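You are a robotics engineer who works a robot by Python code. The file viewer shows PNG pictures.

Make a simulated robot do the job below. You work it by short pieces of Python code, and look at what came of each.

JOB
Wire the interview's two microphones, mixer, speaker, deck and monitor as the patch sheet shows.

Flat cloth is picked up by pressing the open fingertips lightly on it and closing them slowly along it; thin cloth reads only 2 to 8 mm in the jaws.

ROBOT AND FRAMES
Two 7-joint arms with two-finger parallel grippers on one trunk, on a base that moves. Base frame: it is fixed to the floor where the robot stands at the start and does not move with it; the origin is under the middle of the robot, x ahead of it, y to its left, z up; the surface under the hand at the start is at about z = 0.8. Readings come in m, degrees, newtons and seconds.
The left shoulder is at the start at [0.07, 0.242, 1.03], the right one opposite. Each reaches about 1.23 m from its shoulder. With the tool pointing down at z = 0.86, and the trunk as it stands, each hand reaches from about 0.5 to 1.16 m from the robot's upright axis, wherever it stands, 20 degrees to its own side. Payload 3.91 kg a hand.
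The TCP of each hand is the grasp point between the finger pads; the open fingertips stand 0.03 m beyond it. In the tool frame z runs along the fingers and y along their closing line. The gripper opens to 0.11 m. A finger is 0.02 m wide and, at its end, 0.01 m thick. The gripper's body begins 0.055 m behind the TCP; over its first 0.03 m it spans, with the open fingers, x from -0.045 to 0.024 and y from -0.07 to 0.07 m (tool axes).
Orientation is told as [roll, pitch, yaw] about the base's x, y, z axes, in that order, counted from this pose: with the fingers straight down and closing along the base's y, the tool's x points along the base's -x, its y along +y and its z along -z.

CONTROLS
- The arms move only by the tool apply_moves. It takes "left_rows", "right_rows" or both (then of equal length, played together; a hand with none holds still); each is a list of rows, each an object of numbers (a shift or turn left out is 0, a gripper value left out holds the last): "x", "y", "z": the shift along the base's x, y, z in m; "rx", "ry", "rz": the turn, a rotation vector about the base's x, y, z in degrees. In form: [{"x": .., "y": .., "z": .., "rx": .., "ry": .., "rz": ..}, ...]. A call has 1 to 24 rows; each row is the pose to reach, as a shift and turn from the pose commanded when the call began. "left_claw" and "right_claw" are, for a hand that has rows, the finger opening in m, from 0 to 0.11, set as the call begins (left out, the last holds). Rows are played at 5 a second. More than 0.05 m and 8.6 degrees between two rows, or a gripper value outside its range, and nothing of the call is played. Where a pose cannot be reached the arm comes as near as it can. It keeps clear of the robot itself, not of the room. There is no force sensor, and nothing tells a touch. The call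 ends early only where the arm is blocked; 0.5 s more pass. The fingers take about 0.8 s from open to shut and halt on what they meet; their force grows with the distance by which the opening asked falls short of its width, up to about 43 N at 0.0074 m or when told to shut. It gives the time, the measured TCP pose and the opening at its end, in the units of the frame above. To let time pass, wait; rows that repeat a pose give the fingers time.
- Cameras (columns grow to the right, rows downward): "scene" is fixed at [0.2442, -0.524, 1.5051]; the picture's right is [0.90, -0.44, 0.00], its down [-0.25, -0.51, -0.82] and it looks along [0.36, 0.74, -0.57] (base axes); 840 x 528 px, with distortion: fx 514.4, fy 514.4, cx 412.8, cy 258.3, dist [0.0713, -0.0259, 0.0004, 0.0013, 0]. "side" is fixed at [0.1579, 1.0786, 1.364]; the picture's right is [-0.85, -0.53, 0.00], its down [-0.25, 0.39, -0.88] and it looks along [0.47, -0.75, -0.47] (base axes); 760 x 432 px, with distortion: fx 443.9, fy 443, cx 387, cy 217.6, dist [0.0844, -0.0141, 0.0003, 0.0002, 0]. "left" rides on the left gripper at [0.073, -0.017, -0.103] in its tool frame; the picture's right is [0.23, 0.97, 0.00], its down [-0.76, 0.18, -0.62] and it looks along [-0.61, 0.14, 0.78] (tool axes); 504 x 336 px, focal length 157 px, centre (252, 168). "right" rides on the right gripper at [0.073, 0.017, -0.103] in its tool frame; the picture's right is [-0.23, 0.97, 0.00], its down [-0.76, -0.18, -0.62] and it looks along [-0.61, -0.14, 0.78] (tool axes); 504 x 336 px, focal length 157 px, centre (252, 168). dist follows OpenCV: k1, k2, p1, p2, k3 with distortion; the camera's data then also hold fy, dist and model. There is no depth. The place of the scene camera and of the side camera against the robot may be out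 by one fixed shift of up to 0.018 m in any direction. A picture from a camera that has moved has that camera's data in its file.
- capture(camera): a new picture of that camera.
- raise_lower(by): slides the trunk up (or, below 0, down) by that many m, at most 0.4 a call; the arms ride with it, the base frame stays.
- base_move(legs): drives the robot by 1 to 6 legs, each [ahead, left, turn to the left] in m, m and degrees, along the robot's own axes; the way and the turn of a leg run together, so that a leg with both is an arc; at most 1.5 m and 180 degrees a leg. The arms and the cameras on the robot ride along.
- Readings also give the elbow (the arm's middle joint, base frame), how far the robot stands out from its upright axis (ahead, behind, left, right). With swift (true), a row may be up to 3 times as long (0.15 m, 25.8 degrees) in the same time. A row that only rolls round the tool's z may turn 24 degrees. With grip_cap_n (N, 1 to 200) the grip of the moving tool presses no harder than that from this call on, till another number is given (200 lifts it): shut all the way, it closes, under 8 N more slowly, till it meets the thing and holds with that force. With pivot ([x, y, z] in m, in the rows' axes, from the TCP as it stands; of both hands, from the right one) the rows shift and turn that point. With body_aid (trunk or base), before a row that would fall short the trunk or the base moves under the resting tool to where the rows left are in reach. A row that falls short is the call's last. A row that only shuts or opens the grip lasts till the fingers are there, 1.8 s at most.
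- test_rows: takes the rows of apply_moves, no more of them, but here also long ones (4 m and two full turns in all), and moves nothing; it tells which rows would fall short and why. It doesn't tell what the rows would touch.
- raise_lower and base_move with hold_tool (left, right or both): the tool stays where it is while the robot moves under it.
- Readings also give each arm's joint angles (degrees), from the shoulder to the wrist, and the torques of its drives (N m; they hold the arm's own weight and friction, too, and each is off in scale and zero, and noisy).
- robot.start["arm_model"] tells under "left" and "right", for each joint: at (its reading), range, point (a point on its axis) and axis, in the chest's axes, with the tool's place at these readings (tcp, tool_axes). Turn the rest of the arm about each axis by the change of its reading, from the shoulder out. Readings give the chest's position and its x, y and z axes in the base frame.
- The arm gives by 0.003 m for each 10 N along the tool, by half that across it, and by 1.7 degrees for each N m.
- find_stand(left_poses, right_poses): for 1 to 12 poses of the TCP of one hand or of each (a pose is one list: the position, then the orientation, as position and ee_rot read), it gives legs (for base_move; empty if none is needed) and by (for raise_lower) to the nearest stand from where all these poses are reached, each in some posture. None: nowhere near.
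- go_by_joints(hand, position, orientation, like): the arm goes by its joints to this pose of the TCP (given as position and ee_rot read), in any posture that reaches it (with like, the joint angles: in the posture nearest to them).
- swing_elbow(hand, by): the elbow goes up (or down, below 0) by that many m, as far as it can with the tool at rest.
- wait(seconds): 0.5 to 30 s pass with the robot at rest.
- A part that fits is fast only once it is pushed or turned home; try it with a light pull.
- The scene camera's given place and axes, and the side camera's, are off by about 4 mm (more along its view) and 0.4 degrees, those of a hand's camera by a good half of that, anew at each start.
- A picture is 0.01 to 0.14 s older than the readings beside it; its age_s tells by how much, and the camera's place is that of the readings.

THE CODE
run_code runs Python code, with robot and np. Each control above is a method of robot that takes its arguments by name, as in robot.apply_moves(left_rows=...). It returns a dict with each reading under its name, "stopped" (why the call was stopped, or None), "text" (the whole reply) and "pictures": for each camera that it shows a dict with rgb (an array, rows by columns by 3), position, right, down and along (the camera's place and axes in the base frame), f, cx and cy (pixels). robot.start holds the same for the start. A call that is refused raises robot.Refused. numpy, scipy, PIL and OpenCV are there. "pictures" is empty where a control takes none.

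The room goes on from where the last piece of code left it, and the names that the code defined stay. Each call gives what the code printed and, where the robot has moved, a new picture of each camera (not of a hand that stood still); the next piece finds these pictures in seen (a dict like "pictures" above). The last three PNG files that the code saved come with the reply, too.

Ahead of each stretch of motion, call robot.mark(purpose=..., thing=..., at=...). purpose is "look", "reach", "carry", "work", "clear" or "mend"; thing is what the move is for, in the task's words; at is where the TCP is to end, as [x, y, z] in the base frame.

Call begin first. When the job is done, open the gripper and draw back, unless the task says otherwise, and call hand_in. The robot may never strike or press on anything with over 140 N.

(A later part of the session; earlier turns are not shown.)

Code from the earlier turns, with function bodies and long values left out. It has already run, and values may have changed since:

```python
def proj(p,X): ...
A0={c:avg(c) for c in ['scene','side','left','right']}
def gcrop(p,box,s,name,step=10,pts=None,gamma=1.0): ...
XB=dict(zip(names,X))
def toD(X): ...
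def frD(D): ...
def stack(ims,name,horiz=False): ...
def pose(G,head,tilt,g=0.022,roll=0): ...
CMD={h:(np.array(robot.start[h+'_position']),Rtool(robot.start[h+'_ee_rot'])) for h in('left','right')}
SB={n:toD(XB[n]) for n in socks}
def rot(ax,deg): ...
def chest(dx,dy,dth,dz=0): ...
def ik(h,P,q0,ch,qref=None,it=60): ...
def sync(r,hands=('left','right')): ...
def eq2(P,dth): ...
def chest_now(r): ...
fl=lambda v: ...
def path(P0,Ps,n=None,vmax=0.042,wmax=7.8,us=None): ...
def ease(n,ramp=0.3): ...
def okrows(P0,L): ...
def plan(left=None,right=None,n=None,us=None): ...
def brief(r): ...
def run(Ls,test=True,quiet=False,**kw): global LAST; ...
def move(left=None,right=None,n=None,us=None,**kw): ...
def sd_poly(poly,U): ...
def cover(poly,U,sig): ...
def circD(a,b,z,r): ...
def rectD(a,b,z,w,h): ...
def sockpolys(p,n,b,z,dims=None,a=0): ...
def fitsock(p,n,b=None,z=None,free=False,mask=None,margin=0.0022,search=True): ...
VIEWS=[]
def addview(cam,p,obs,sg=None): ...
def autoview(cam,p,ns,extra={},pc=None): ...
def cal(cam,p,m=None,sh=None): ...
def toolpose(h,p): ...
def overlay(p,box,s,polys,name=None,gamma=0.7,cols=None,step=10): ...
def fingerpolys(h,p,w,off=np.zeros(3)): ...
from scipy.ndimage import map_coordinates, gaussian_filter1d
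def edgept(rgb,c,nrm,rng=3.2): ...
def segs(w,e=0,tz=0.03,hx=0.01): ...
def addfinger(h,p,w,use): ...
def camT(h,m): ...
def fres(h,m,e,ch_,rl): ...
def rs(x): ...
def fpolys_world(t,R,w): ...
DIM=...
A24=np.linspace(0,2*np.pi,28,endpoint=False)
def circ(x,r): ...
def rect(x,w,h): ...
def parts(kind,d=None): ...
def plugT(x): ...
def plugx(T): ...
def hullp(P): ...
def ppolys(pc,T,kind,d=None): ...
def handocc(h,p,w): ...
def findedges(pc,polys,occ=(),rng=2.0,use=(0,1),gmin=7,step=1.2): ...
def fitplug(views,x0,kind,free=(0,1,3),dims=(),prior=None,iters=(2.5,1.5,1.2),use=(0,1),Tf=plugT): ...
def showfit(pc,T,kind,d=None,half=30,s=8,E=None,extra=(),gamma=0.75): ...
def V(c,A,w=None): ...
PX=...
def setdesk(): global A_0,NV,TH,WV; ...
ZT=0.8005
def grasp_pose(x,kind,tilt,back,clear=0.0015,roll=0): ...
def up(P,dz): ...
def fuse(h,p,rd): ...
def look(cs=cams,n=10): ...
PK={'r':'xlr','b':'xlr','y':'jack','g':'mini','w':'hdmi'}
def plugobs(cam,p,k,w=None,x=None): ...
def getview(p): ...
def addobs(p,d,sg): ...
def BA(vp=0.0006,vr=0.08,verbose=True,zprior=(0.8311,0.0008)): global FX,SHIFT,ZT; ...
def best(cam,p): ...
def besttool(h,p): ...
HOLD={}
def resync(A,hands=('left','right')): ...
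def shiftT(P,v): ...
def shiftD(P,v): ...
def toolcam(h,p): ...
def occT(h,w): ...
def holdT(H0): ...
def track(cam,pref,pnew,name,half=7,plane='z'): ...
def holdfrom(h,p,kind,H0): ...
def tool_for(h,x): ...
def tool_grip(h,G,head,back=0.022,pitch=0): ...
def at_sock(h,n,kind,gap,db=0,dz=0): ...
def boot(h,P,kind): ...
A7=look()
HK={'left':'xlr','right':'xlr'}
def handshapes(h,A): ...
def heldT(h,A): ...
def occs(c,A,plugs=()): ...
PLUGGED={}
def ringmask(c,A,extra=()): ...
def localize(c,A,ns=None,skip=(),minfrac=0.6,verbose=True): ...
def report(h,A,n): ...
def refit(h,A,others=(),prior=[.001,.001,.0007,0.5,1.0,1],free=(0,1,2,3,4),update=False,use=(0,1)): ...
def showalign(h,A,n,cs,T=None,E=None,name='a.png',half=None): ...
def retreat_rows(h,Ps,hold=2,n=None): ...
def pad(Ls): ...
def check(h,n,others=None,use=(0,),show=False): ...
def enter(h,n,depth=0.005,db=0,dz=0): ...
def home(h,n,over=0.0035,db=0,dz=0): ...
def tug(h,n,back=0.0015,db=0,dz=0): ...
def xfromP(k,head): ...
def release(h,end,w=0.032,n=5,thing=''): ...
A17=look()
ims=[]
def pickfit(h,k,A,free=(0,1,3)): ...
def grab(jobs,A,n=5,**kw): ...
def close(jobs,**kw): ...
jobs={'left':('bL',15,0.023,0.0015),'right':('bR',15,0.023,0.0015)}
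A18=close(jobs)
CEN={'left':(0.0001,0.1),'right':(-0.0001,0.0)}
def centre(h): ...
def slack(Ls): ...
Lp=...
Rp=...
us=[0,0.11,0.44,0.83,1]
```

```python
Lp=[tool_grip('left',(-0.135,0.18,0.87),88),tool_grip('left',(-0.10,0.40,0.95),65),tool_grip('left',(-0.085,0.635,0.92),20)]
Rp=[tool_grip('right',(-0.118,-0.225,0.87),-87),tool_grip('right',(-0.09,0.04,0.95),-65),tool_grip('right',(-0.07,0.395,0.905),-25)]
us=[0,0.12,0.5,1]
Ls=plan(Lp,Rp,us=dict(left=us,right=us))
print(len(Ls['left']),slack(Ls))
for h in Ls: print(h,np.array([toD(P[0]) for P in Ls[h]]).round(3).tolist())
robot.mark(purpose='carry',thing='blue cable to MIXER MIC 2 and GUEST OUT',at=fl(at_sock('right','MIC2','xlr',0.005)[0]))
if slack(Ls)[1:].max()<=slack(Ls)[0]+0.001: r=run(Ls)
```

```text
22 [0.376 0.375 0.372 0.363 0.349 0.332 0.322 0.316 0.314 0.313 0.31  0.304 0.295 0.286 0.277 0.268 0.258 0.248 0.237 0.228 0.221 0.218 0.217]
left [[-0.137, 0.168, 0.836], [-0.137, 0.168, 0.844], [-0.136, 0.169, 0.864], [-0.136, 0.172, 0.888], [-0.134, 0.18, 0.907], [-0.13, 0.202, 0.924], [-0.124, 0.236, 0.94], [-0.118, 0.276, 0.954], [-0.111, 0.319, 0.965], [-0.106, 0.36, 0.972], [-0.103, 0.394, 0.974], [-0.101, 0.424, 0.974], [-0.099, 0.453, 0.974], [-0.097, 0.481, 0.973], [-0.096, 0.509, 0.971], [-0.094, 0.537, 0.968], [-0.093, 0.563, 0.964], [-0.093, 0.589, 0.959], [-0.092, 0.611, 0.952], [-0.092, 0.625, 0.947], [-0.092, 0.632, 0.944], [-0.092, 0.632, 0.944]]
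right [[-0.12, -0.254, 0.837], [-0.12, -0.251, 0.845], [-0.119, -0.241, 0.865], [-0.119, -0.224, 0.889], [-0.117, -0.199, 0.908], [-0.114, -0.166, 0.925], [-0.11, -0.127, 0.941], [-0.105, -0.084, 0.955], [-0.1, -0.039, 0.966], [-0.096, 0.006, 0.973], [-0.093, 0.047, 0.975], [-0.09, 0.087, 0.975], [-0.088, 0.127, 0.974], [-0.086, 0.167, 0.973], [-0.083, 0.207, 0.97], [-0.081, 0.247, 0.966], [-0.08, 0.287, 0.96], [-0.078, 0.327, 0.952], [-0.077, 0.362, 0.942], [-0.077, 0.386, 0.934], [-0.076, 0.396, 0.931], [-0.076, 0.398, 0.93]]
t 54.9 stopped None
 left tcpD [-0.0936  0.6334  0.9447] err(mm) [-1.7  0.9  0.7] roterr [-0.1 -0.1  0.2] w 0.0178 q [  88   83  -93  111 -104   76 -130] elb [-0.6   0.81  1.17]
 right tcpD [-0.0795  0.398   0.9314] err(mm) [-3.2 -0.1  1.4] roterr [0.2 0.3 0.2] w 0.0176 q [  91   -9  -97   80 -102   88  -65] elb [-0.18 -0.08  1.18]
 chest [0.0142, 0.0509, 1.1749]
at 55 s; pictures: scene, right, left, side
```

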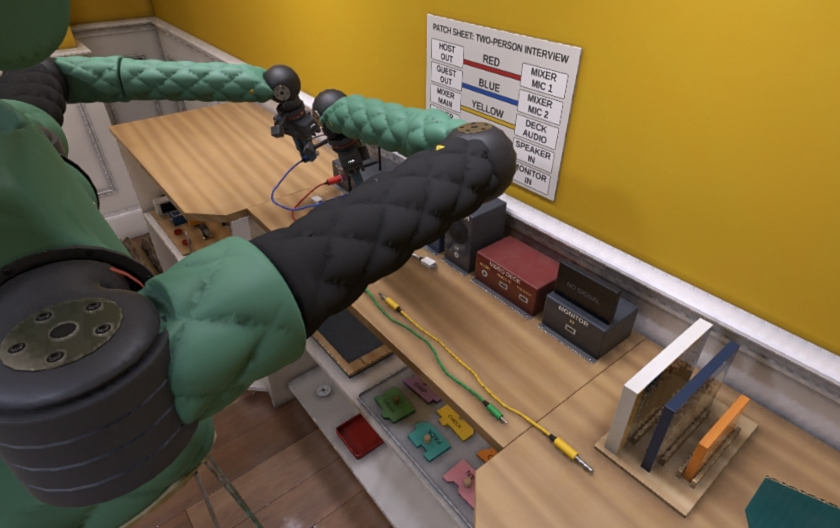

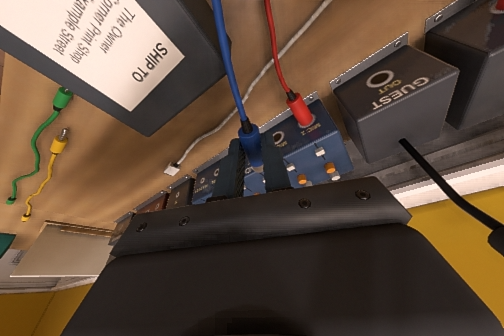

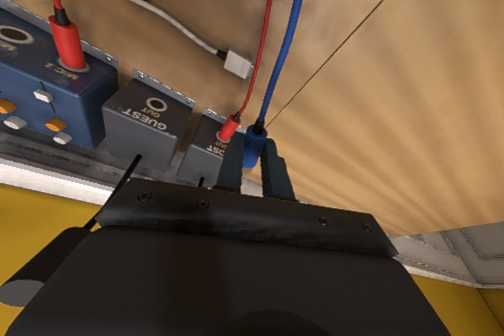

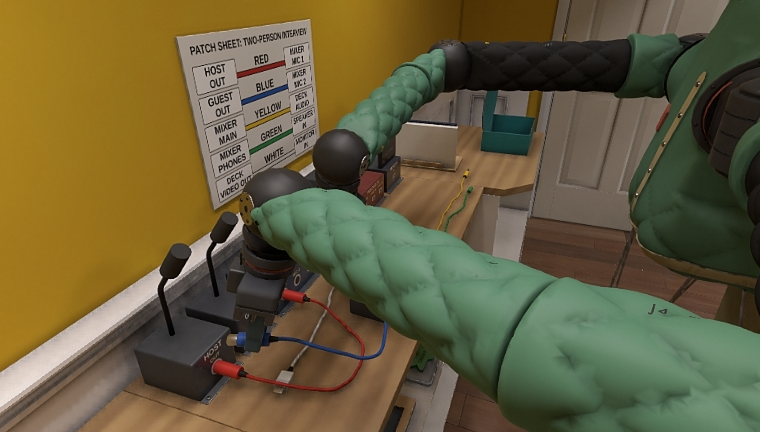

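```python
CMD['right']=(CMD['right'][0]+frD([-0.002,0,0.001])-frD([0,0,0]),CMD['right'][1])
r=move([tool_grip('left',(-0.08,0.625,0.885),12),tool_grip('left',(-0.072,0.60,0.87),0)],[tool_grip('right',(-0.06,0.398,0.848),-20),at_sock('right','MIC2','xlr',0.004)],us=dict(left=[0,0.6,1],right=[0,0.6,1]),n=10)
A19,e=check('right','MIC2',use=(0,1),show=True); refit('left',A19,('right',))
```

```text
t 57.4 stopped None
 left tcpD [-0.0806  0.6008  0.8943] err(mm) [-1.2  0.8  0.3] roterr [-0.1  0.2  0.3] w 0.0178 q [  88   81  -98  110 -102   68 -148] elb [-0.58  0.81  1.17]
 right tcpD [-0.0477  0.3908  0.8577] err(mm) [-0.8 -2.   0.8] roterr [-0.2  0.1 -0.1] w 0.0176 q [  88   -7 -102   78 -105   78  -91] elb [-0.18 -0.1   1.15]
 chest [0.0142, 0.0506, 1.1744]
right tip - socket (a,b,z) mm [-4.13 -1.46  0.25] head,pitch,roll [-0.09 -0.11 -0.15]
right ('left',) refit dx [ 1.89  0.16 -1.69] [-0.19 -0.09  0.  ] rms 0.36 sd [0.18 0.16 0.19 0.32 0.36] tip [ -2.25 391.36 830.45]
   torques [45.11, -5.19, 31.72, 3.25, 0.42, -1.08, 0.01] w 0.0176
left ('right',) refit dx [ 0.32 -0.15 -0.26] [ 0.68 -0.53  0.  ] rms 0.2 sd [0.57 0.16 0.61 0.36 0.7 ] tip [-37.06 602.03 869.51]
at 57 s; pictures: scene, right, left, side, a.png
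```

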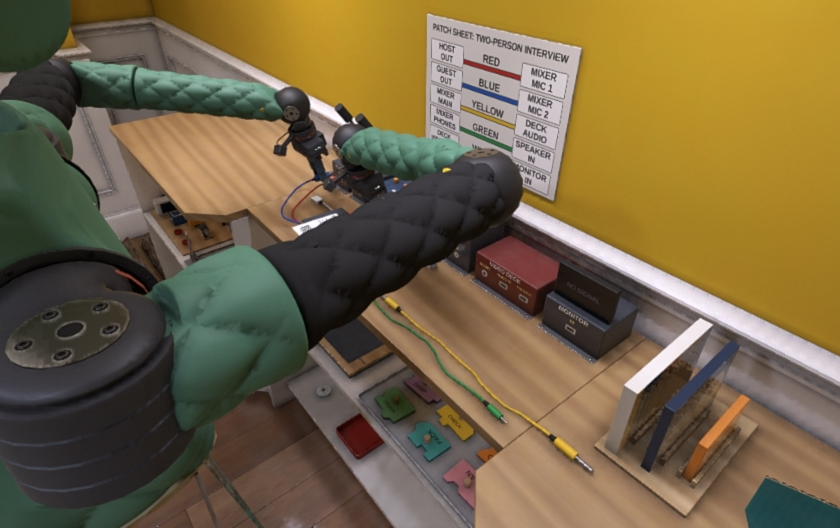

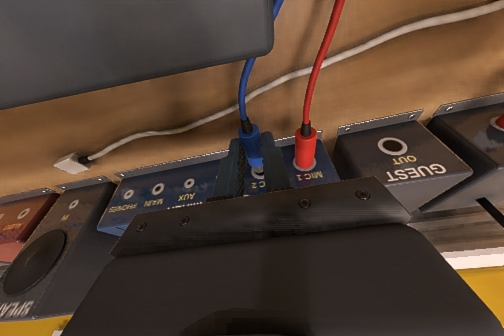

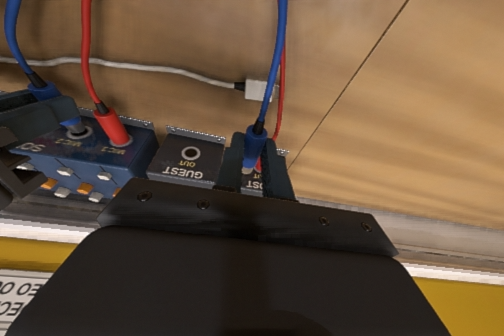

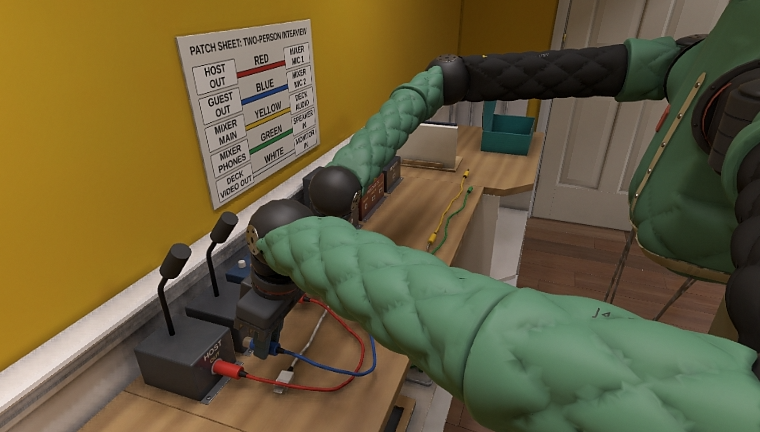

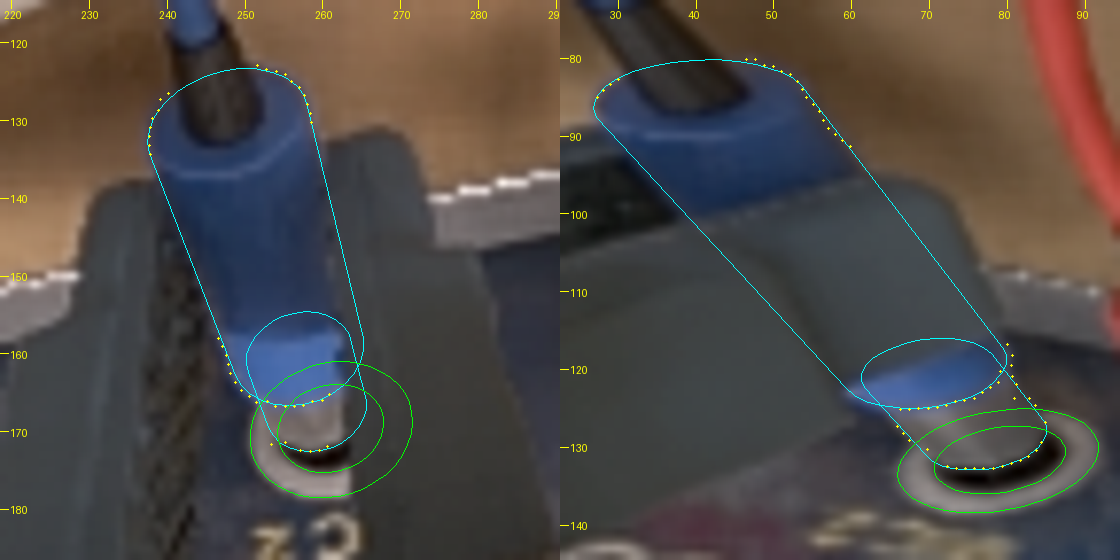

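```python
localize('left',A19); localize('right',A19)
f=fitplug([(best(c,A19[c]),occs(c,A19,('left','right'))) for c in('left','right')],[0,SB['MIC1'][1],SB['MIC1'][2],0,0,0],'xlr',free=(0,1,2),use=(0,)); print((f['x'][:3]-SB['MIC1'])*1e3,f['rms'],f['sd'])
f,T,vs=refit('right',A19,('left',),free=(0,1,2),prior=[.003,.001,.003,1,1,1]); f,T,vs=refit('right',A19,('left',),free=(0,1,2),prior=[.003,.001,.003,1,1,1],use=(1,))
# check of the right camera's height at the grasp from the flange screw
gcrop(A18['right'],(360,70,420,130),9,'a.png',gamma=0.7,pts=proj(best('right',A18['right']),np.array([XB['s_mR'],XB['c_mR']])))
```

```text
left d [-0.46  0.39 -0.19] [ 0.02  0.03 -0.  ] {'GUEST': [0.0, 0.0], 'MIC2': [-0.1, -0.1]}
right d [-0.25  0.48 -0.32] [-0.02  0.02 -0.02] {'GUEST': [0.0, 0.0], 'AUX': [-0.0, -0.1], 'MAIN': [0.1, 0.0], 'PHONES': [0.0, -0.0], 'SPK': [-0.0, 0.0], 'AUDIO': [-0.0, 0.0]}
[-0.8999 -0.1583  0.4336] 0.3686630868231094 [0.1817 0.0781 0.12  ]
right ('left',) refit dx [ 1.92  0.17 -1.75] [0. 0. 0.] rms 0.33 sd [0.18 0.15 0.19] tip [ -2.23 391.48 830.44]
right ('left',) refit dx [ 3.18 -1.13 -2.98] [0. 0. 0.] rms 0.4 sd [0.9  0.87 0.72] tip [ -0.97 390.17 829.21]
at 57 s; pictures: a.png
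```

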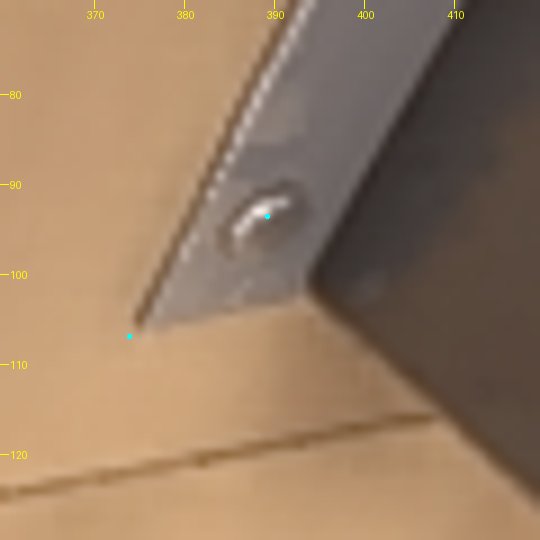

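```python
HOLD['right']=holdT(HOLD['right'])([0.0019,0.00005,-0.0017,0,0,0])
def plug_in(h,n,A,thing,mind=0.0025,tol=0.0012,db=0,dz=0,over=0.0035,depth=0.005,back=0.0015):
    k=HK[h]; resync(A,[h])
    robot.mark(purpose='work',thing=thing,at=fl(at_sock(h,n,k,-DIM[k]['Ln'])[0]))
    enter(h,n,depth,db,dz); A,e=check(h,n,show=True)
    if e[0]<mind: print('NOT ENTERED'); return A,False
    home(h,n,over,db,dz); A,e=check(h,n,show=True); d1=e[0]
    if e[0]<DIM[k]['Ln']-tol: print('NOT HOME'); return A,False
    tug(h,n,back,db,dz); A,e=check(h,n,show=True)
    ok=e[0]>d1-0.0005; print('fast' if ok else 'CAME BACK'); return A,ok
A20,ok=plug_in('right','MIC2',A19,'blue plug into MIXER MIC 2')
```

```text
right tip - socket (a,b,z) mm [4.38 0.15 0.26] head,pitch,roll [ 0.19 -0.33 -0.27]
right ('left',) refit dx [ 0.25  0.04 -0.09] [-0.17  0.46  0.  ] rms 0.28 sd [0.21 0.18 0.22 0.41 0.56] tip [  4.62 392.88 832.39]
   torques [46.08, -4.41, 30.14, 0.01, -1.14, -1.96, 0.04] w 0.0176
right tip - socket (a,b,z) mm [13.98  0.07  0.24] head,pitch,roll [-0.1  -0.72 -0.34]
right ('left',) refit dx [ 0.1   0.15 -0.15] [-0.01  0.16  0.  ] rms 0.24 sd [0.23 0.16 0.23 0.34 0.5 ] tip [ 14.07 392.99 832.13]
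   torques [50.54, -2.5, 31.95, -1.82, -2.33, -2.52, -0.28] w 0.0176
right tip - socket (a,b,z) mm [14.13  0.05  0.31] head,pitch,roll [ 0.04 -0.1  -0.13]
right ('left',) refit dx [ 0.13  0.15 -0.23] [-0.05  0.41  0.  ] rms 0.19 sd [0.21 0.15 0.21 0.33 0.49] tip [ 14.25 392.95 832.26]
   torques [47.46, -4.91, 29.48, 5.63, 1.02, -1.3, -0.1] w 0.0176
fast
at 61 s; pictures: scene, right, side, a.png
```

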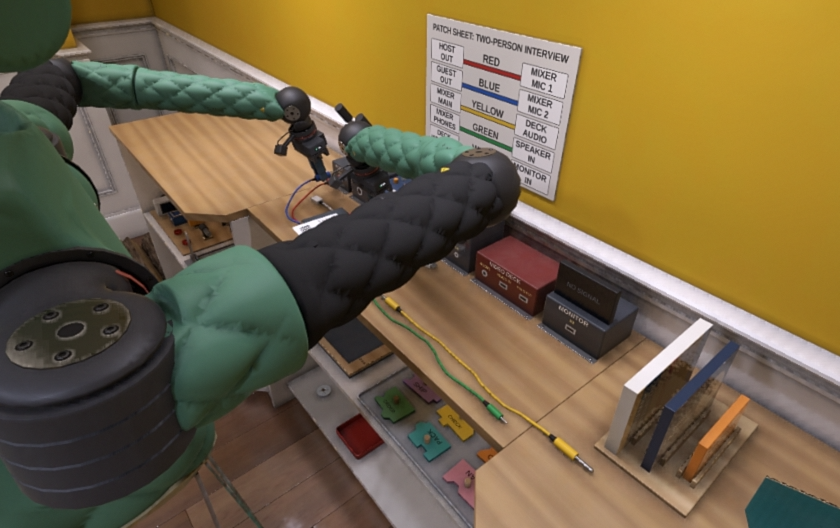

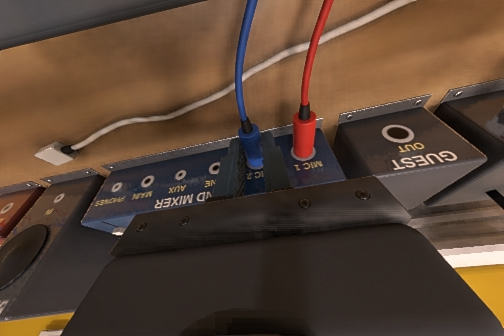

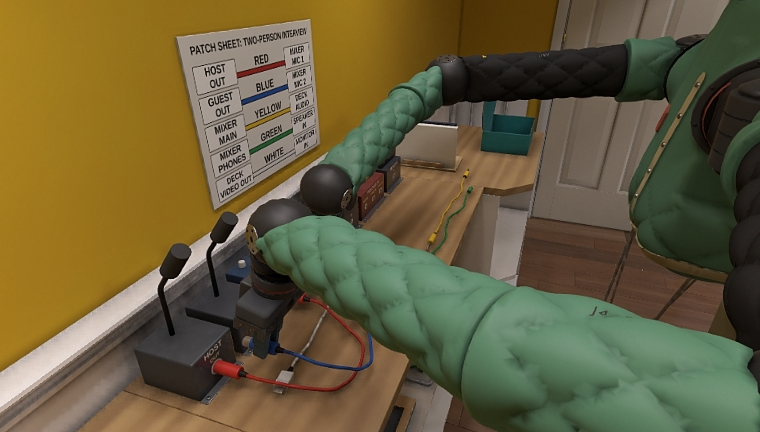

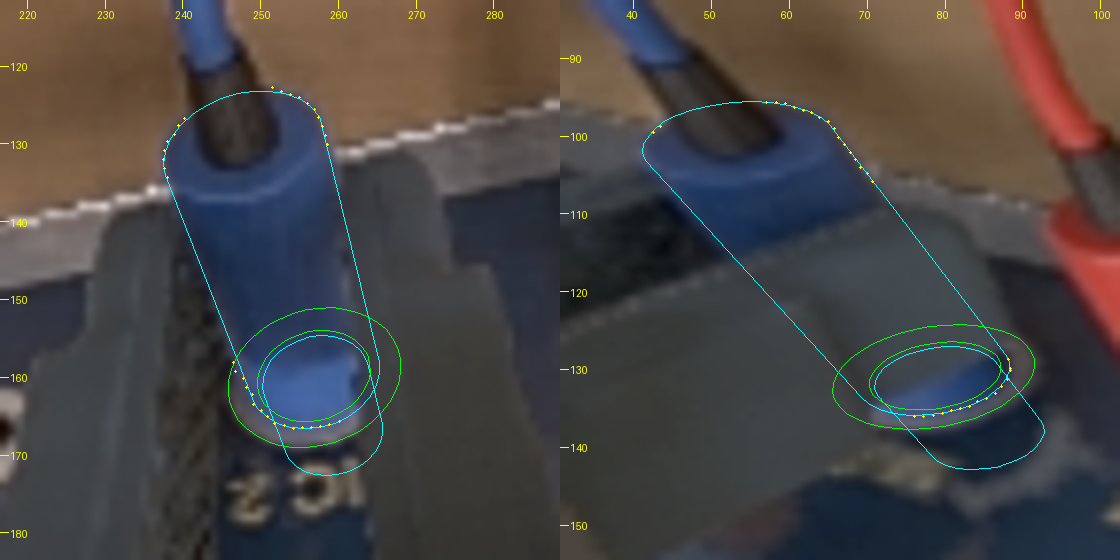

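```python
PLUGGED['MIC2']='xlr'; HK['right']=None
resync(A20,['left'])
P0_=shiftD(CMD['right'],[0.0015,0,0])
Ls={'right':retreat_rows('right',[shiftT(P0_,[0,0,-0.03]),pose((-0.062,0.335,0.88),0,15)],n=7),'left':retreat_rows('left',[tool_grip('left',(-0.06,0.545,0.85),0),at_sock('left','GUEST','xlr',0.004)],hold=3,n=9)}
Ls=pad(Ls); print(np.round([np.linalg.norm(a[0]-b[0]) for a,b in zip(Ls['left'],Ls['right'])],2))
robot.mark(purpose='carry',thing='blue plug to GUEST OUT (right hand lets go at MIC 2)',at=fl(Ls['left'][-1][0]))
r=run(Ls,right_claw=0.029)
A21,e=check('left','GUEST',use=(0,1),show=True); localize('left',A21); localize('right',A21)
for n in('MIC1','MIC2','HOST'):
  for cs in(('right',),('left',)):
    try:
        f=fitplug([(best(c,A21[c]),occs(c,A21,('left',))) for c in cs],[0,SB[n][1],SB[n][2],0,0,0],'xlr',free=(0,),use=(0,)); print(n,cs,'shoulder at',(f['x'][0]*1e3).round(2),round(f['rms'],2),f['sd'])
    except Exception as ex: print(n,cs,'-')
```

```text
[0.22 0.22 0.22 0.21 0.2  0.2  0.2  0.21 0.21 0.2  0.2  0.2 ]
t 64.2 stopped None
 left tcpD [-0.0492  0.5278  0.8555] err(mm) [-1.8 -1.  -0.4] roterr [ 0.1 -0.4 -0.2] w 0.0178 q [  84   74  -98  110 -107   66 -140] elb [-0.52  0.78  1.15]
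 right tcpD [-0.0675  0.3354  0.9021] err(mm) [0.2 0.4 0.8] roterr [-0.2  0.3  0.1] w 0.0295 q [  91    0 -100   89 -104   80  -88] elb [-0.17 -0.16  1.18]
 chest [0.016, 0.0503, 1.1753]
left tip - socket (a,b,z) mm [-5.98 -0.5  -1.21] head,pitch,roll [-0.17  0.32  0.04]
left ('right',) refit dx [ 1.01  0.04 -0.89] [0.64 0.22 0.  ] rms 0.28 sd [0.15 0.14 0.17 0.31 0.33] tip [ -4.97 528.74 829.98]
   torques [30.61, 3.24, 19.64, 0.61, -0.07, 0.18, -0.01] w 0.0178
left d [-0.25 -0.03 -0.42] [ 0.02  0.03 -0.01] {'LINE': [0.0, -0.0]}
right d [-0.2  -0.39  0.08] [ 0.01  0.01 -0.01] {'GUEST': [0.0, 0.0], 'PHONES': [0.0, -0.0], 'SPK': [-0.1, 0.0], 'AUDIO': [-0.0, 0.0], 'VIN': [-0.1, -0.0], 'VOUT': [0.1, 0.0]}
MIC1 ('right',) shoulder at -0.25 0.37 [0.2577]
MIC1 ('left',) shoulder at -0.78 0.49 [0.1756]
MIC2 ('right',) shoulder at 0.22 0.3 [0.2549]
MIC2 ('left',) shoulder at 0.33 0.52 [0.1215]
HOST ('right',) -
HOST ('left',) shoulder at -0.01 0.42 [0.2042]
at 64 s; pictures: scene, right, left, side, a.png
```

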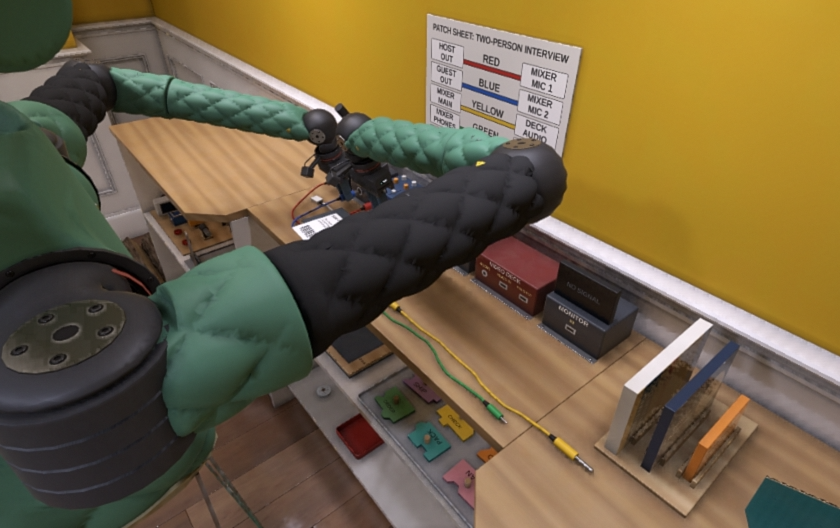

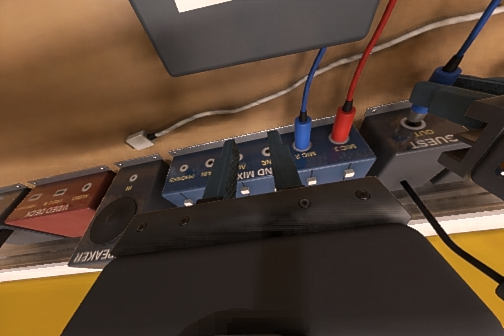

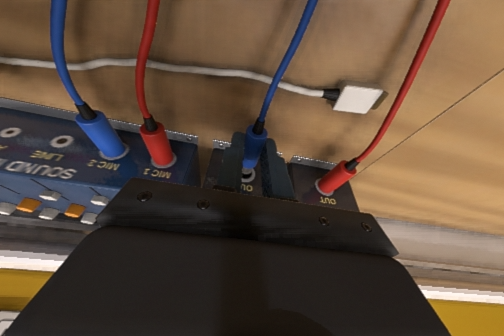

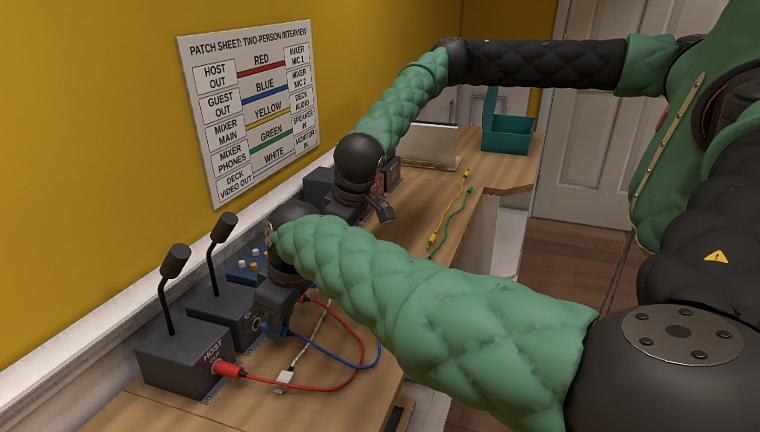

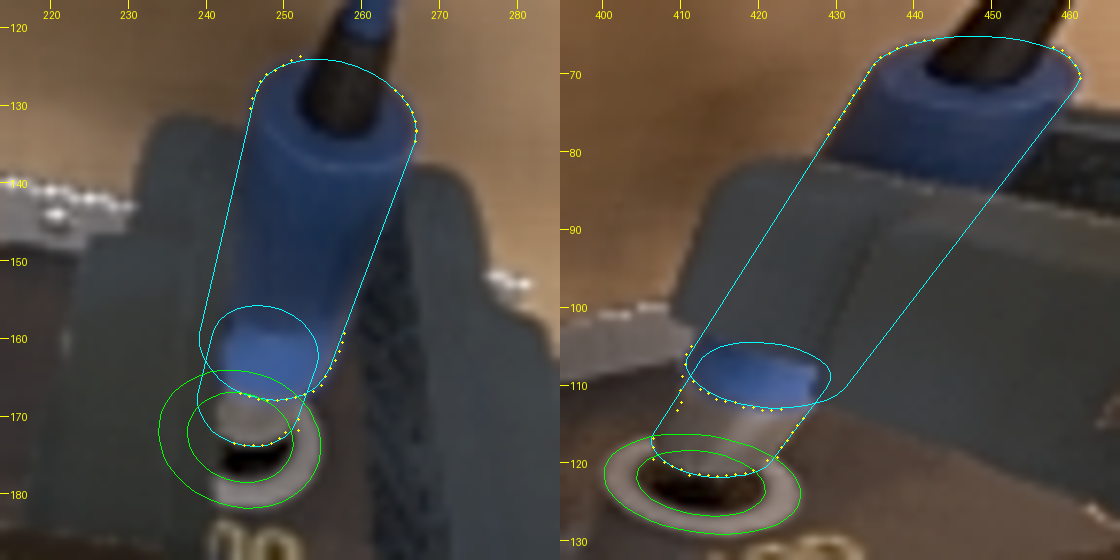

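```python
HOLD['left']=holdT(HOLD['left'])([0.001,0.0001,-0.00085,0.2,0.1,0])
A22,ok=plug_in('left','GUEST',A21,'blue plug into GUEST OUT')
```

```text
left tip - socket (a,b,z) mm [ 4.96 -0.48 -0.48] head,pitch,roll [ 0.03 -0.69 -0.1 ]
left ('right',) refit dx [-1.05 -0.2   1.03] [ 0.49 -0.15  0.  ] rms 0.23 sd [0.18 0.17 0.22 0.44 0.53] tip [  3.91 528.43 832.43]
   torques [32.95, 2.65, 21.13, -1.1, -0.59, -0.42, 0.0] w 0.0178
left tip - socket (a,b,z) mm [13.84  0.51 -0.01] head,pitch,roll [ 0.03 -0.92 -0.06]
left ('right',) refit dx [ 0.39 -0.31 -0.33] [-0.44  0.73  0.  ] rms 0.23 sd [0.2  0.17 0.24 0.45 0.62] tip [ 14.23 528.76 832.03]
   torques [34.88, -0.3, 23.01, -2.38, -1.51, -1.94, 0.01] w 0.017
left tip - socket (a,b,z) mm [13.87  0.36  0.01] head,pitch,roll [ 0.09 -0.27 -0.04]
left ('right',) refit dx [ 0.76 -0.25 -0.69] [-0.45  1.07  0.  ] rms 0.27 sd [0.23 0.19 0.27 0.53 0.67] tip [ 14.63 528.67 831.9 ]
   torques [29.81, 1.88, 18.72, 2.18, 0.85, 0.19, -0.22] w 0.017
fast
at 67 s; pictures: scene, left, side, a.png
```

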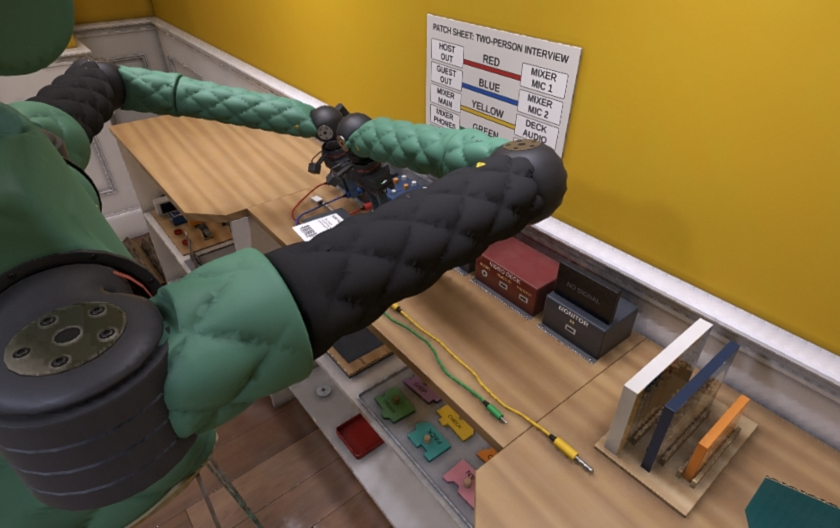

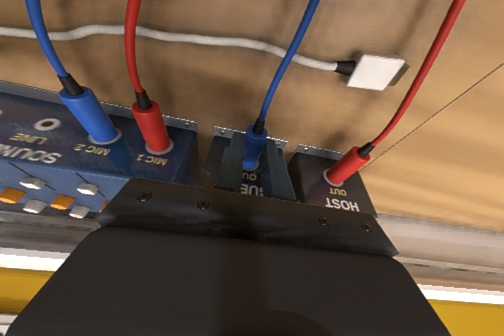

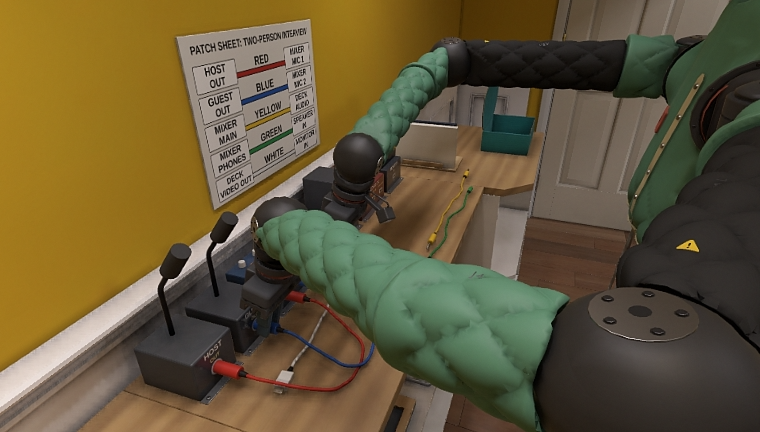

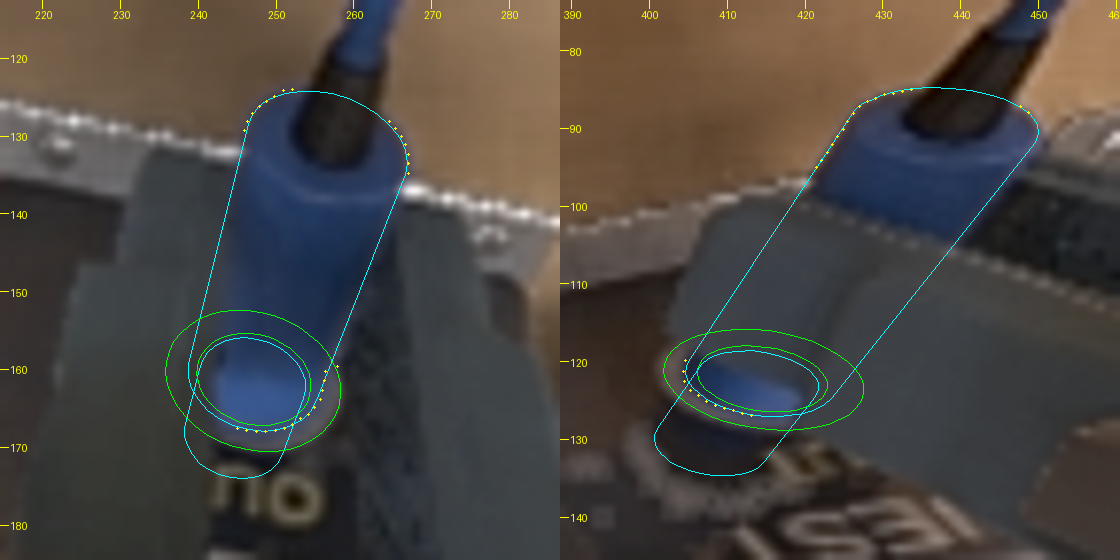

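```python
BA(verbose=True)
_parts=parts
def parts(kind,d=None):
    d=d or DIM[kind]
    if kind=='hdmi':
        top=lambda x0,x1,w,z:np.array([[x0,w,z],[x0,-w,z],[x1,-w,z],[x1,w,z]])
        return [top(0,-d['L'],d['w'],d['r']),top(0,d['Ln'],d['wn'],d['rn']),np.vstack([circ(-d['L']-0.006,0.0036),circ(-d['L']-0.011,0.0032),circ(-d['L']-0.02,0.003)])]
    return _parts(kind,d)
_fe=findedges
def findedges(pc,polys,occ=(),rng=2.0,use=(0,1),gmin=7,step=1.2):
    if len(polys[0])>4: return _fe(pc,polys,occ,rng,use,gmin,step)
    out=[]; g=pc['rgb'].astype(float); g=0.2*g[...,0]+0.3*g[...,1]+0.5*g[...,2]; s=np.arange(-rng-1.2,rng+1.2,0.1); H,W=g.shape
    from scipy.ndimage import spline_filter
    gs=spline_filter(g,3)
    for i in use:
        Q=polys[i]; cen=Q.mean(0)
        for a,b in zip(Q,np.roll(Q,-1,0)):
            Ln=np.linalg.norm(b-a); d=(b-a)/Ln; nrm=np.array([-d[1],d[0]]); nrm*=np.sign(nrm@(a-cen))
            for l in np.arange(1.5,Ln-1.4,step):
                c=a+d*l
                if not(3<c[0]<W-4 and 3<c[1]<H-4) or any(sd_poly(o,c[None])[0]<1.5 for o in occ): continue
                if i==1 and sd_poly(polys[0],c[None])[0]<2.0: continue
                P=c[None]+s[:,None]*nrm[None]; I=map_coordinates(gs,[P[:,1],P[:,0]],order=3,mode='nearest',prefilter=False)
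                G=-gaussian_filter1d(I,3.5,order=1)*10
                if i==1: G=abs(G)
                G[abs(s)>rng]=0; k=G.argmax()
                if G[k]>gmin and abs(s[k])<rng-0.15: out.append((i,P[k]))
    return out
DIM['hdmi'].update(w=0.0105,r=0.0055,L=0.032,wn=0.007,rn=0.0023,Ln=0.010)
vs=[(best('left',A17['left']),()),(best('left',A18['left']),()),(best('right',A21['right']),()),(best('scene',A0['scene']),()),(best('right',A22['right']),())]
f=fitplug(vs,[-0.046,0.156,ZT+0.0055,-84,0,0],'hdmi',free=(0,1,2,3),dims=('w','L'),use=(0,),iters=(3,2,1.2)); print(f['x'],f['d'],f['rms'],f['sd'],'top',f['x'][2]+0.0055-ZT); PX['wR']=f['x']
r1_=stack([showfit(v[0],plugT(f['x']),'hdmi',f['d'],half=hf,s=220/hf,E=f['E'][i]) for i,(v,hf) in enumerate(zip(vs[:4],(28,30,20,14)))],None,True)
vs=[(best('left',A7['left']),()),(best('left',A22['left']),()),(best('right',A7['right']),()),(best('side',A0['side']),())]
f=fitplug(vs,[-0.098,0.617,ZT+0.0055,98,0,0],'hdmi',free=(0,1,2,3),dims=('w','L'),use=(0,),iters=(4,3,2,1.2)); print(f['x'],f['d'],f['rms'],f['sd'],'top',f['x'][2]+0.0055-ZT)
r2_=stack([showfit(v[0],plugT(f['x']),'hdmi',f['d'],half=hf,s=220/hf,E=f['E'][i]) for i,(v,hf) in enumerate(zip(vs,(34,40,44,18)))],None,True)
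stack([r1_,r2_],'a.png')
```

```text
shift [-0.0066 -0.0082 -0.0067] cost 96.2 FX [0.899  0.3084 0.    ] TH 12.112705714187884 0.793994380500563 ZT 0.8008125491372196
scene [-1.24  1.55  0.2 ] [-0.25 -0.13  0.13]
side [-0.39 -1.15  0.48] [-0.13 -0.03  0.02]
left [-0.79 -1.05 -0.32] [-0.1   0.17  0.17]
right [-0.42 -1.3  -0.74] [-0.26  0.13  0.23]
left [-0.13 -0.03 -0.19] [ 0.01  0.01 -0.01] rms 0.01
right [ 0.09 -0.37 -0.2 ] [ 0.03  0.02 -0.  ] rms 0.03
left [-0.12  0.   -0.2 ] [ 0.01  0.01 -0.01] rms 0.01
right [ 0.03 -0.41 -0.18] [0.03 0.02 0.01] rms 0.03
left [ 0.02 -0.16  0.22] [-0.01 -0.01 -0.01] rms 0.01
right [ 0.08 -0.41 -0.15] [0.03 0.01 0.01] rms 0.03
left [-0.39 -0.25 -0.26] [ 0.    0.03 -0.03] rms 0.01
right [-0.11  0.08  0.25] [ 0.01 -0.01 -0.05] rms 0.02
{'HOST': 628.9, 'GUEST': 528.8, 'MIC1': 440.8, 'MIC2': 392.9, 'LINE': 345.8, 'AUX': 302.9, 'MAIN': 259.9, 'PHONES': 217.0, 'SPK': 129.1, 'AUDIO': 39.1, 'VIN': -16.0, 'VOUT': -70.9, 'MON': -186.0} 0.8319821334286066
{'P_rL': [-89.4, 280.1, 810.0], 'P_rR': [-88.1, -161.1, 809.8], 's_dL': [-6.1, 58.9, 802.6], 'c_dR': [-11.8, -101.1, 801.3]}
[ -0.0443   0.1583   0.8054 -82.9052   0.       0.    ] {'w': np.float64(0.010475356778199756), 'r': 0.0055, 'L': np.float64(0.029999030335000107), 'wn': 0.007, 'rn': 0.0023, 'Ln': 0.01} 0.22824467013972036 [0.1124 0.1075 0.0934 0.3287 0.0496 0.1555] top 0.010102579348717389
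[-0.0988  0.6147  0.8057 97.1699  0.      0.    ] {'w': np.float64(0.010306651376276066), 'r': 0.0055, 'L': np.float64(0.02939058321474783), 'wn': 0.007, 'rn': 0.0023, 'Ln': 0.01} 0.3915625766201639 [0.0783 0.092  0.0905 0.2176 0.0355 0.1056] top 0.010364478648437925
at 67 s; pictures: a.png
```

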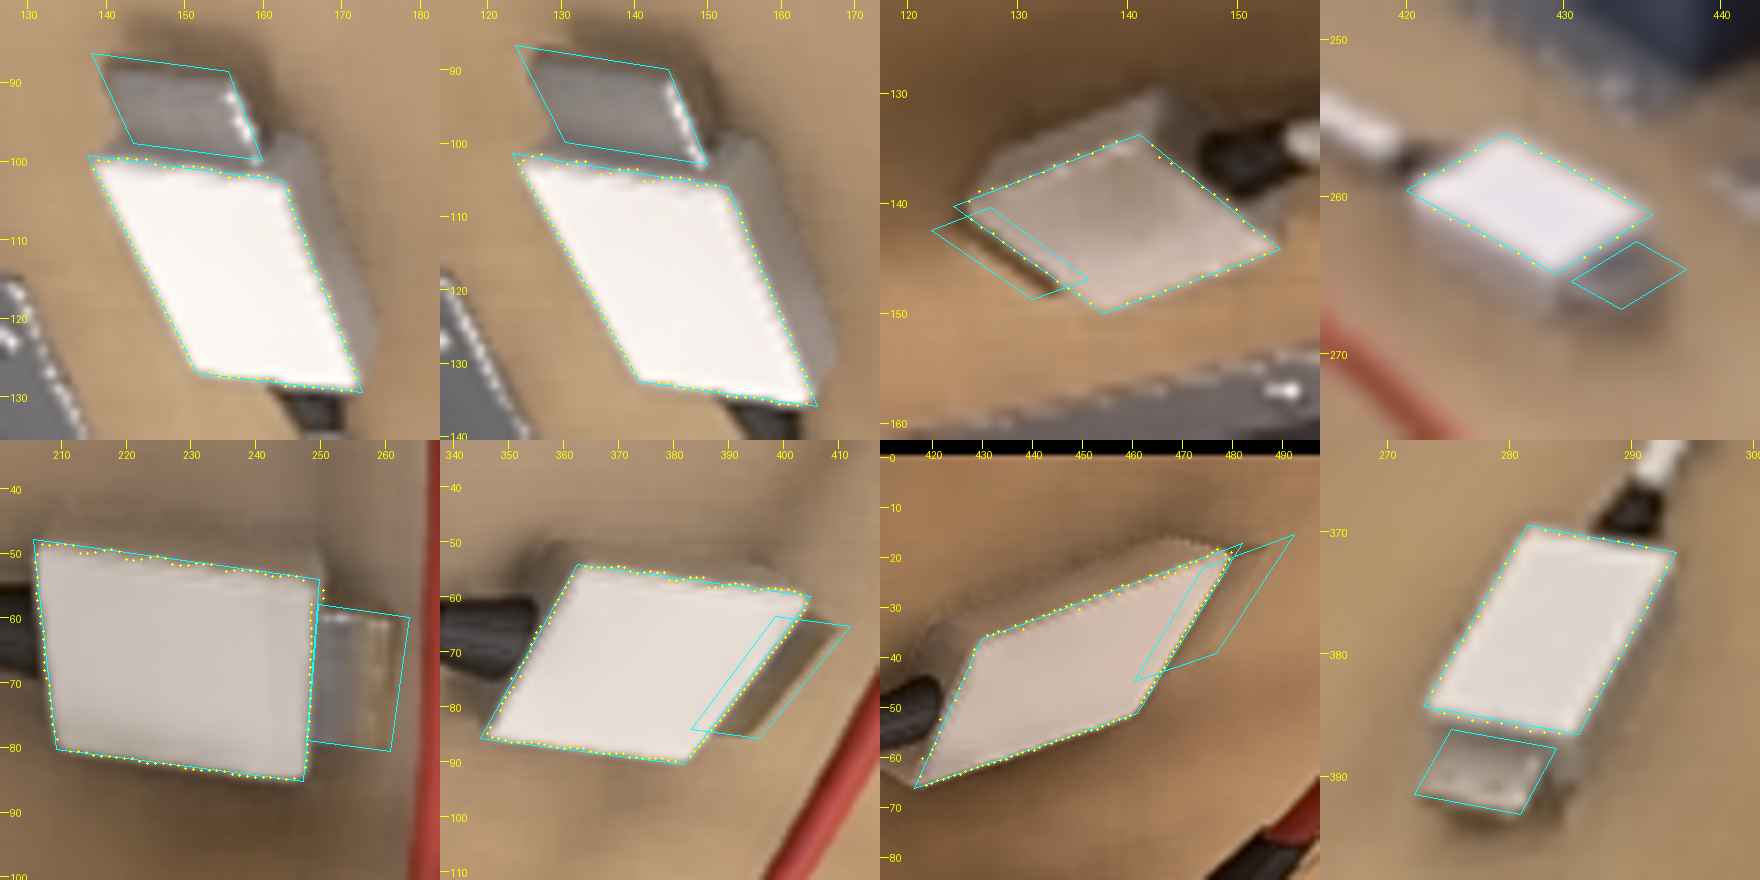

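```python
DIM['hdmi'].update(w=0.0104,r=0.0051,L=0.030,wn=0.007,rn=0.00225,Ln=0.009); PX['wR'][2]=ZT+0.0051
OBS={'speaker':([0,0.0845,0.8],[0.12,0.1695,0.952]),'mixer':([0,0.187,0.8],[0.12,0.467,0.877]),'faders':([0.012,0.205,0.8],[0.12,0.455,0.888]),'deck':([0,-0.103,0.8],[0.12,0.068,0.875]),
 'monitor':([0,-0.252,0.8],[0.12,-0.122,0.877]),'screen':([0.015,-0.25,0.8],[0.03,-0.125,0.95]),'printer':([-0.26,0.296,0.8],[-0.123,0.427,0.878]),'mics':([0,0.483,0.8],[0.12,0.672,0.875]),'heads':([0.003,0.51,0.97],[0.07,0.645,1.048]),'books':([-0.16,-0.55,0.8],[0.12,-0.35,0.97])}
def boxpts(lo,hi,n=7): return np.stack(np.meshgrid(*[np.linspace(a,b,n) for a,b in zip(lo,hi)]),-1).reshape(-1,3)
def handpts(h,w):
    sg=-1 if h=='left' else 1; P={}
    P['finger']=np.vstack([boxpts([-.01,s*w/2,0],[.01,s*(w/2+.01),.03],3) for s in(-1,1)]+[boxpts([-.011,s*w/2,-.055],[.011,s*(w/2+.016),0.003],4) for s in(-1,1)])
    P['rail']=boxpts([-.024,-.055,-.1],[.024,.055,-.055],12); P['motor']=boxpts([-.045,-.035,-.105],[-.02,.035,-.065])
    P['wrist']=np.vstack([np.c_[0.036*np.cos(A24),0.036*np.sin(A24),np.full(28,z)] for z in(-.11,-.13,-.15)]+[np.c_[0.05*np.cos(A24),0.05*np.sin(A24),np.full(28,-.19)]])
    P['cam']=boxpts([.064,sg*.017-.017,-.13],[.1,sg*.017+.017,-.095],4); return P
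def clearance(h,Ps,w):
    HP=handpts(h,w); out={}
    for P in Ps:
        for pn,Q in HP.items():
            D=toD(P[0]+Q@P[1].T)
            for on,(lo,hi) in OBS.items():
                d=np.maximum(np.array(lo)-D,D-np.array(hi)); dist=np.where(d.max(1)>0,np.linalg.norm(np.maximum(d,0),axis=1),d.max(1)).min()
                if dist<0.02: out[pn+'-'+on]=min(out.get(pn+'-'+on,99),round(float(dist*1e3),1))
    return out
for tilt in(12,15,18,20):
    for back in(0.017,0.019):
        G=grasp_pose(PX['wR'],'hdmi',tilt,back,0.001); print(tilt,back,clearance('right',[G,up(G,0.02),up(G,0.05)],0.034))
        HOLD['right']=(G[1].T@(plugT(PX['wR'])[0]-G[0]),G[1].T@plugT(PX['wR'])[1]); print('     MON',clearance('right',[at_sock('right','MON','hdmi',-0.009)],0.03))
```

```text
12 0.017 {'finger-speaker': 13.6, 'finger-mixer': 14.5, 'rail-speaker': 5.1, 'rail-mixer': 5.0, 'rail-faders': 6.7, 'motor-speaker': 8.6}
     MON {'finger-monitor': 6.8, 'motor-screen': 7.3}
12 0.019 {'finger-speaker': 14.6, 'finger-mixer': 14.6, 'rail-speaker': 7.1, 'rail-mixer': 5.0, 'rail-faders': 6.7, 'motor-speaker': 8.8}
     MON {'finger-monitor': 8.8, 'motor-screen': 9.3}
15 0.017 {'finger-speaker': 14.3, 'finger-mixer': 14.5, 'rail-speaker': 9.8, 'rail-mixer': 3.3, 'rail-faders': 6.7, 'motor-speaker': 9.3}
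     MON {'finger-monitor': 6.9, 'motor-screen': 12.7}
15 0.019 {'finger-speaker': 15.4, 'finger-mixer': 14.5, 'rail-speaker': 11.8, 'rail-mixer': 3.3, 'rail-faders': 6.7, 'motor-speaker': 9.5}
     MON {'finger-monitor': 8.9, 'motor-screen': 14.7}
18 0.017 {'finger-speaker': 15.2, 'finger-mixer': 14.5, 'rail-speaker': 14.5, 'rail-mixer': 1.3, 'rail-faders': 6.7, 'motor-speaker': 9.9}
     MON {'finger-monitor': 7.2, 'motor-screen': 18.2}
18 0.019 {'finger-speaker': 16.4, 'finger-mixer': 14.5, 'rail-speaker': 16.5, 'rail-mixer': 1.3, 'rail-faders': 6.6, 'motor-speaker': 10.2}
     MON {'finger-monitor': 9.2}
20 0.017 {'finger-speaker': 15.9, 'finger-mixer': 14.5, 'rail-speaker': 17.6, 'rail-mixer': -0.1, 'rail-faders': 6.6, 'motor-speaker': 10.4}
     MON {'finger-monitor': 7.4}
20 0.019 {'finger-speaker': 17.2, 'finger-mixer': 14.5, 'rail-speaker': 19.6, 'rail-mixer': -0.1, 'rail-faders': 6.8, 'motor-speaker': 10.8}
     MON {'finger-monitor': 9.4}
at 67 s; pictures: none, as the robot has not moved
```

```python
PLUGGED['GUEST']='xlr'; HK['left']=None; HK['right']=None
resync(A22,['right'])
GW=grasp_pose(PX['wR'],'hdmi',14,0.018,0.0015,roll=2); print(clearance('right',[GW],0.033))
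P0_=shiftD(CMD['left'],[0.0015,0,0])
Ls={'left':retreat_rows('left',[shiftT(P0_,[0,0,-0.03]),pose((-0.08,0.52,0.905),20,15)],n=10),'right':plan(right=[pose((-0.075,0.22,0.875),-65,14),shiftD(GW,[-0.003,0.003,0.022])],us=dict(right=[0,0.7,1]))['right']}
Ls=pad(Ls); print(len(Ls['right']),clearance('right',Ls['right'],0.033),clearance('left',Ls['left'],0.032))
robot.mark(purpose='reach',thing='white cable, right plug (left hand lets go at GUEST OUT)',at=fl(GW[0]))
if min(clearance('right',Ls['right'],0.033).values())>7: r=run(Ls,left_claw=0.034,right_claw=0.033)
A23=look(); localize('left',A23); localize('right',A23)
f=pickfit('right','wR',A23); showfit(best('right',A23['right']),plugT(f['x']),'hdmi',half=36,s=8,E=f['E'][0]).save('a.png')
t,R=besttool('right',A23['right']); print((toD(t)-toD(CMD['right'][0]))*1e3)
```

```text
{'finger-speaker': 16.0, 'finger-mixer': 16.0, 'rail-speaker': 10.2, 'rail-mixer': 6.2, 'rail-faders': 9.7, 'motor-speaker': 12.5}
18 {'rail-speaker': 13.5, 'motor-speaker': 15.5, 'finger-mixer': 18.5, 'finger-speaker': 20.0} {'finger-mics': 14.3, 'motor-heads': 16.5}
t 71.3 stopped None
 left tcpD [-0.0852  0.5179  0.9265] err(mm) [ 0.1 -0.1  0.2] roterr [-0.3  0.4 -0.3] w 0.0344 q [  89   76  -96  117 -107   77 -117] elb [-0.54  0.8   1.18]
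 right tcpD [-0.0532  0.1876  0.8571] err(mm) [-1.9  1.7  1.3] roterr [-0.5 -0.3  0.2] w 0.0335 q [  86    9  -99   92 -101   94  -14] elb [-0.17 -0.26  1.13]
 chest [0.0159, 0.0488, 1.1805]
left d [-0.14 -0.17  0.28] [-0.02 -0.01 -0.03] {'LINE': [0.0, 0.1], 'AUX': [-0.0, -0.0]}
right d [0.24 0.34 0.51] [-0.   -0.02  0.02] {'MAIN': [-0.0, -0.0], 'PHONES': [0.0, 0.0]}
wR [ -0.0442   0.1587   0.8059 -82.5928   0.       0.    ] 0.25
[-1.005   2.0111  1.2919]
at 71 s; pictures: scene, right, left, side, a.png
```

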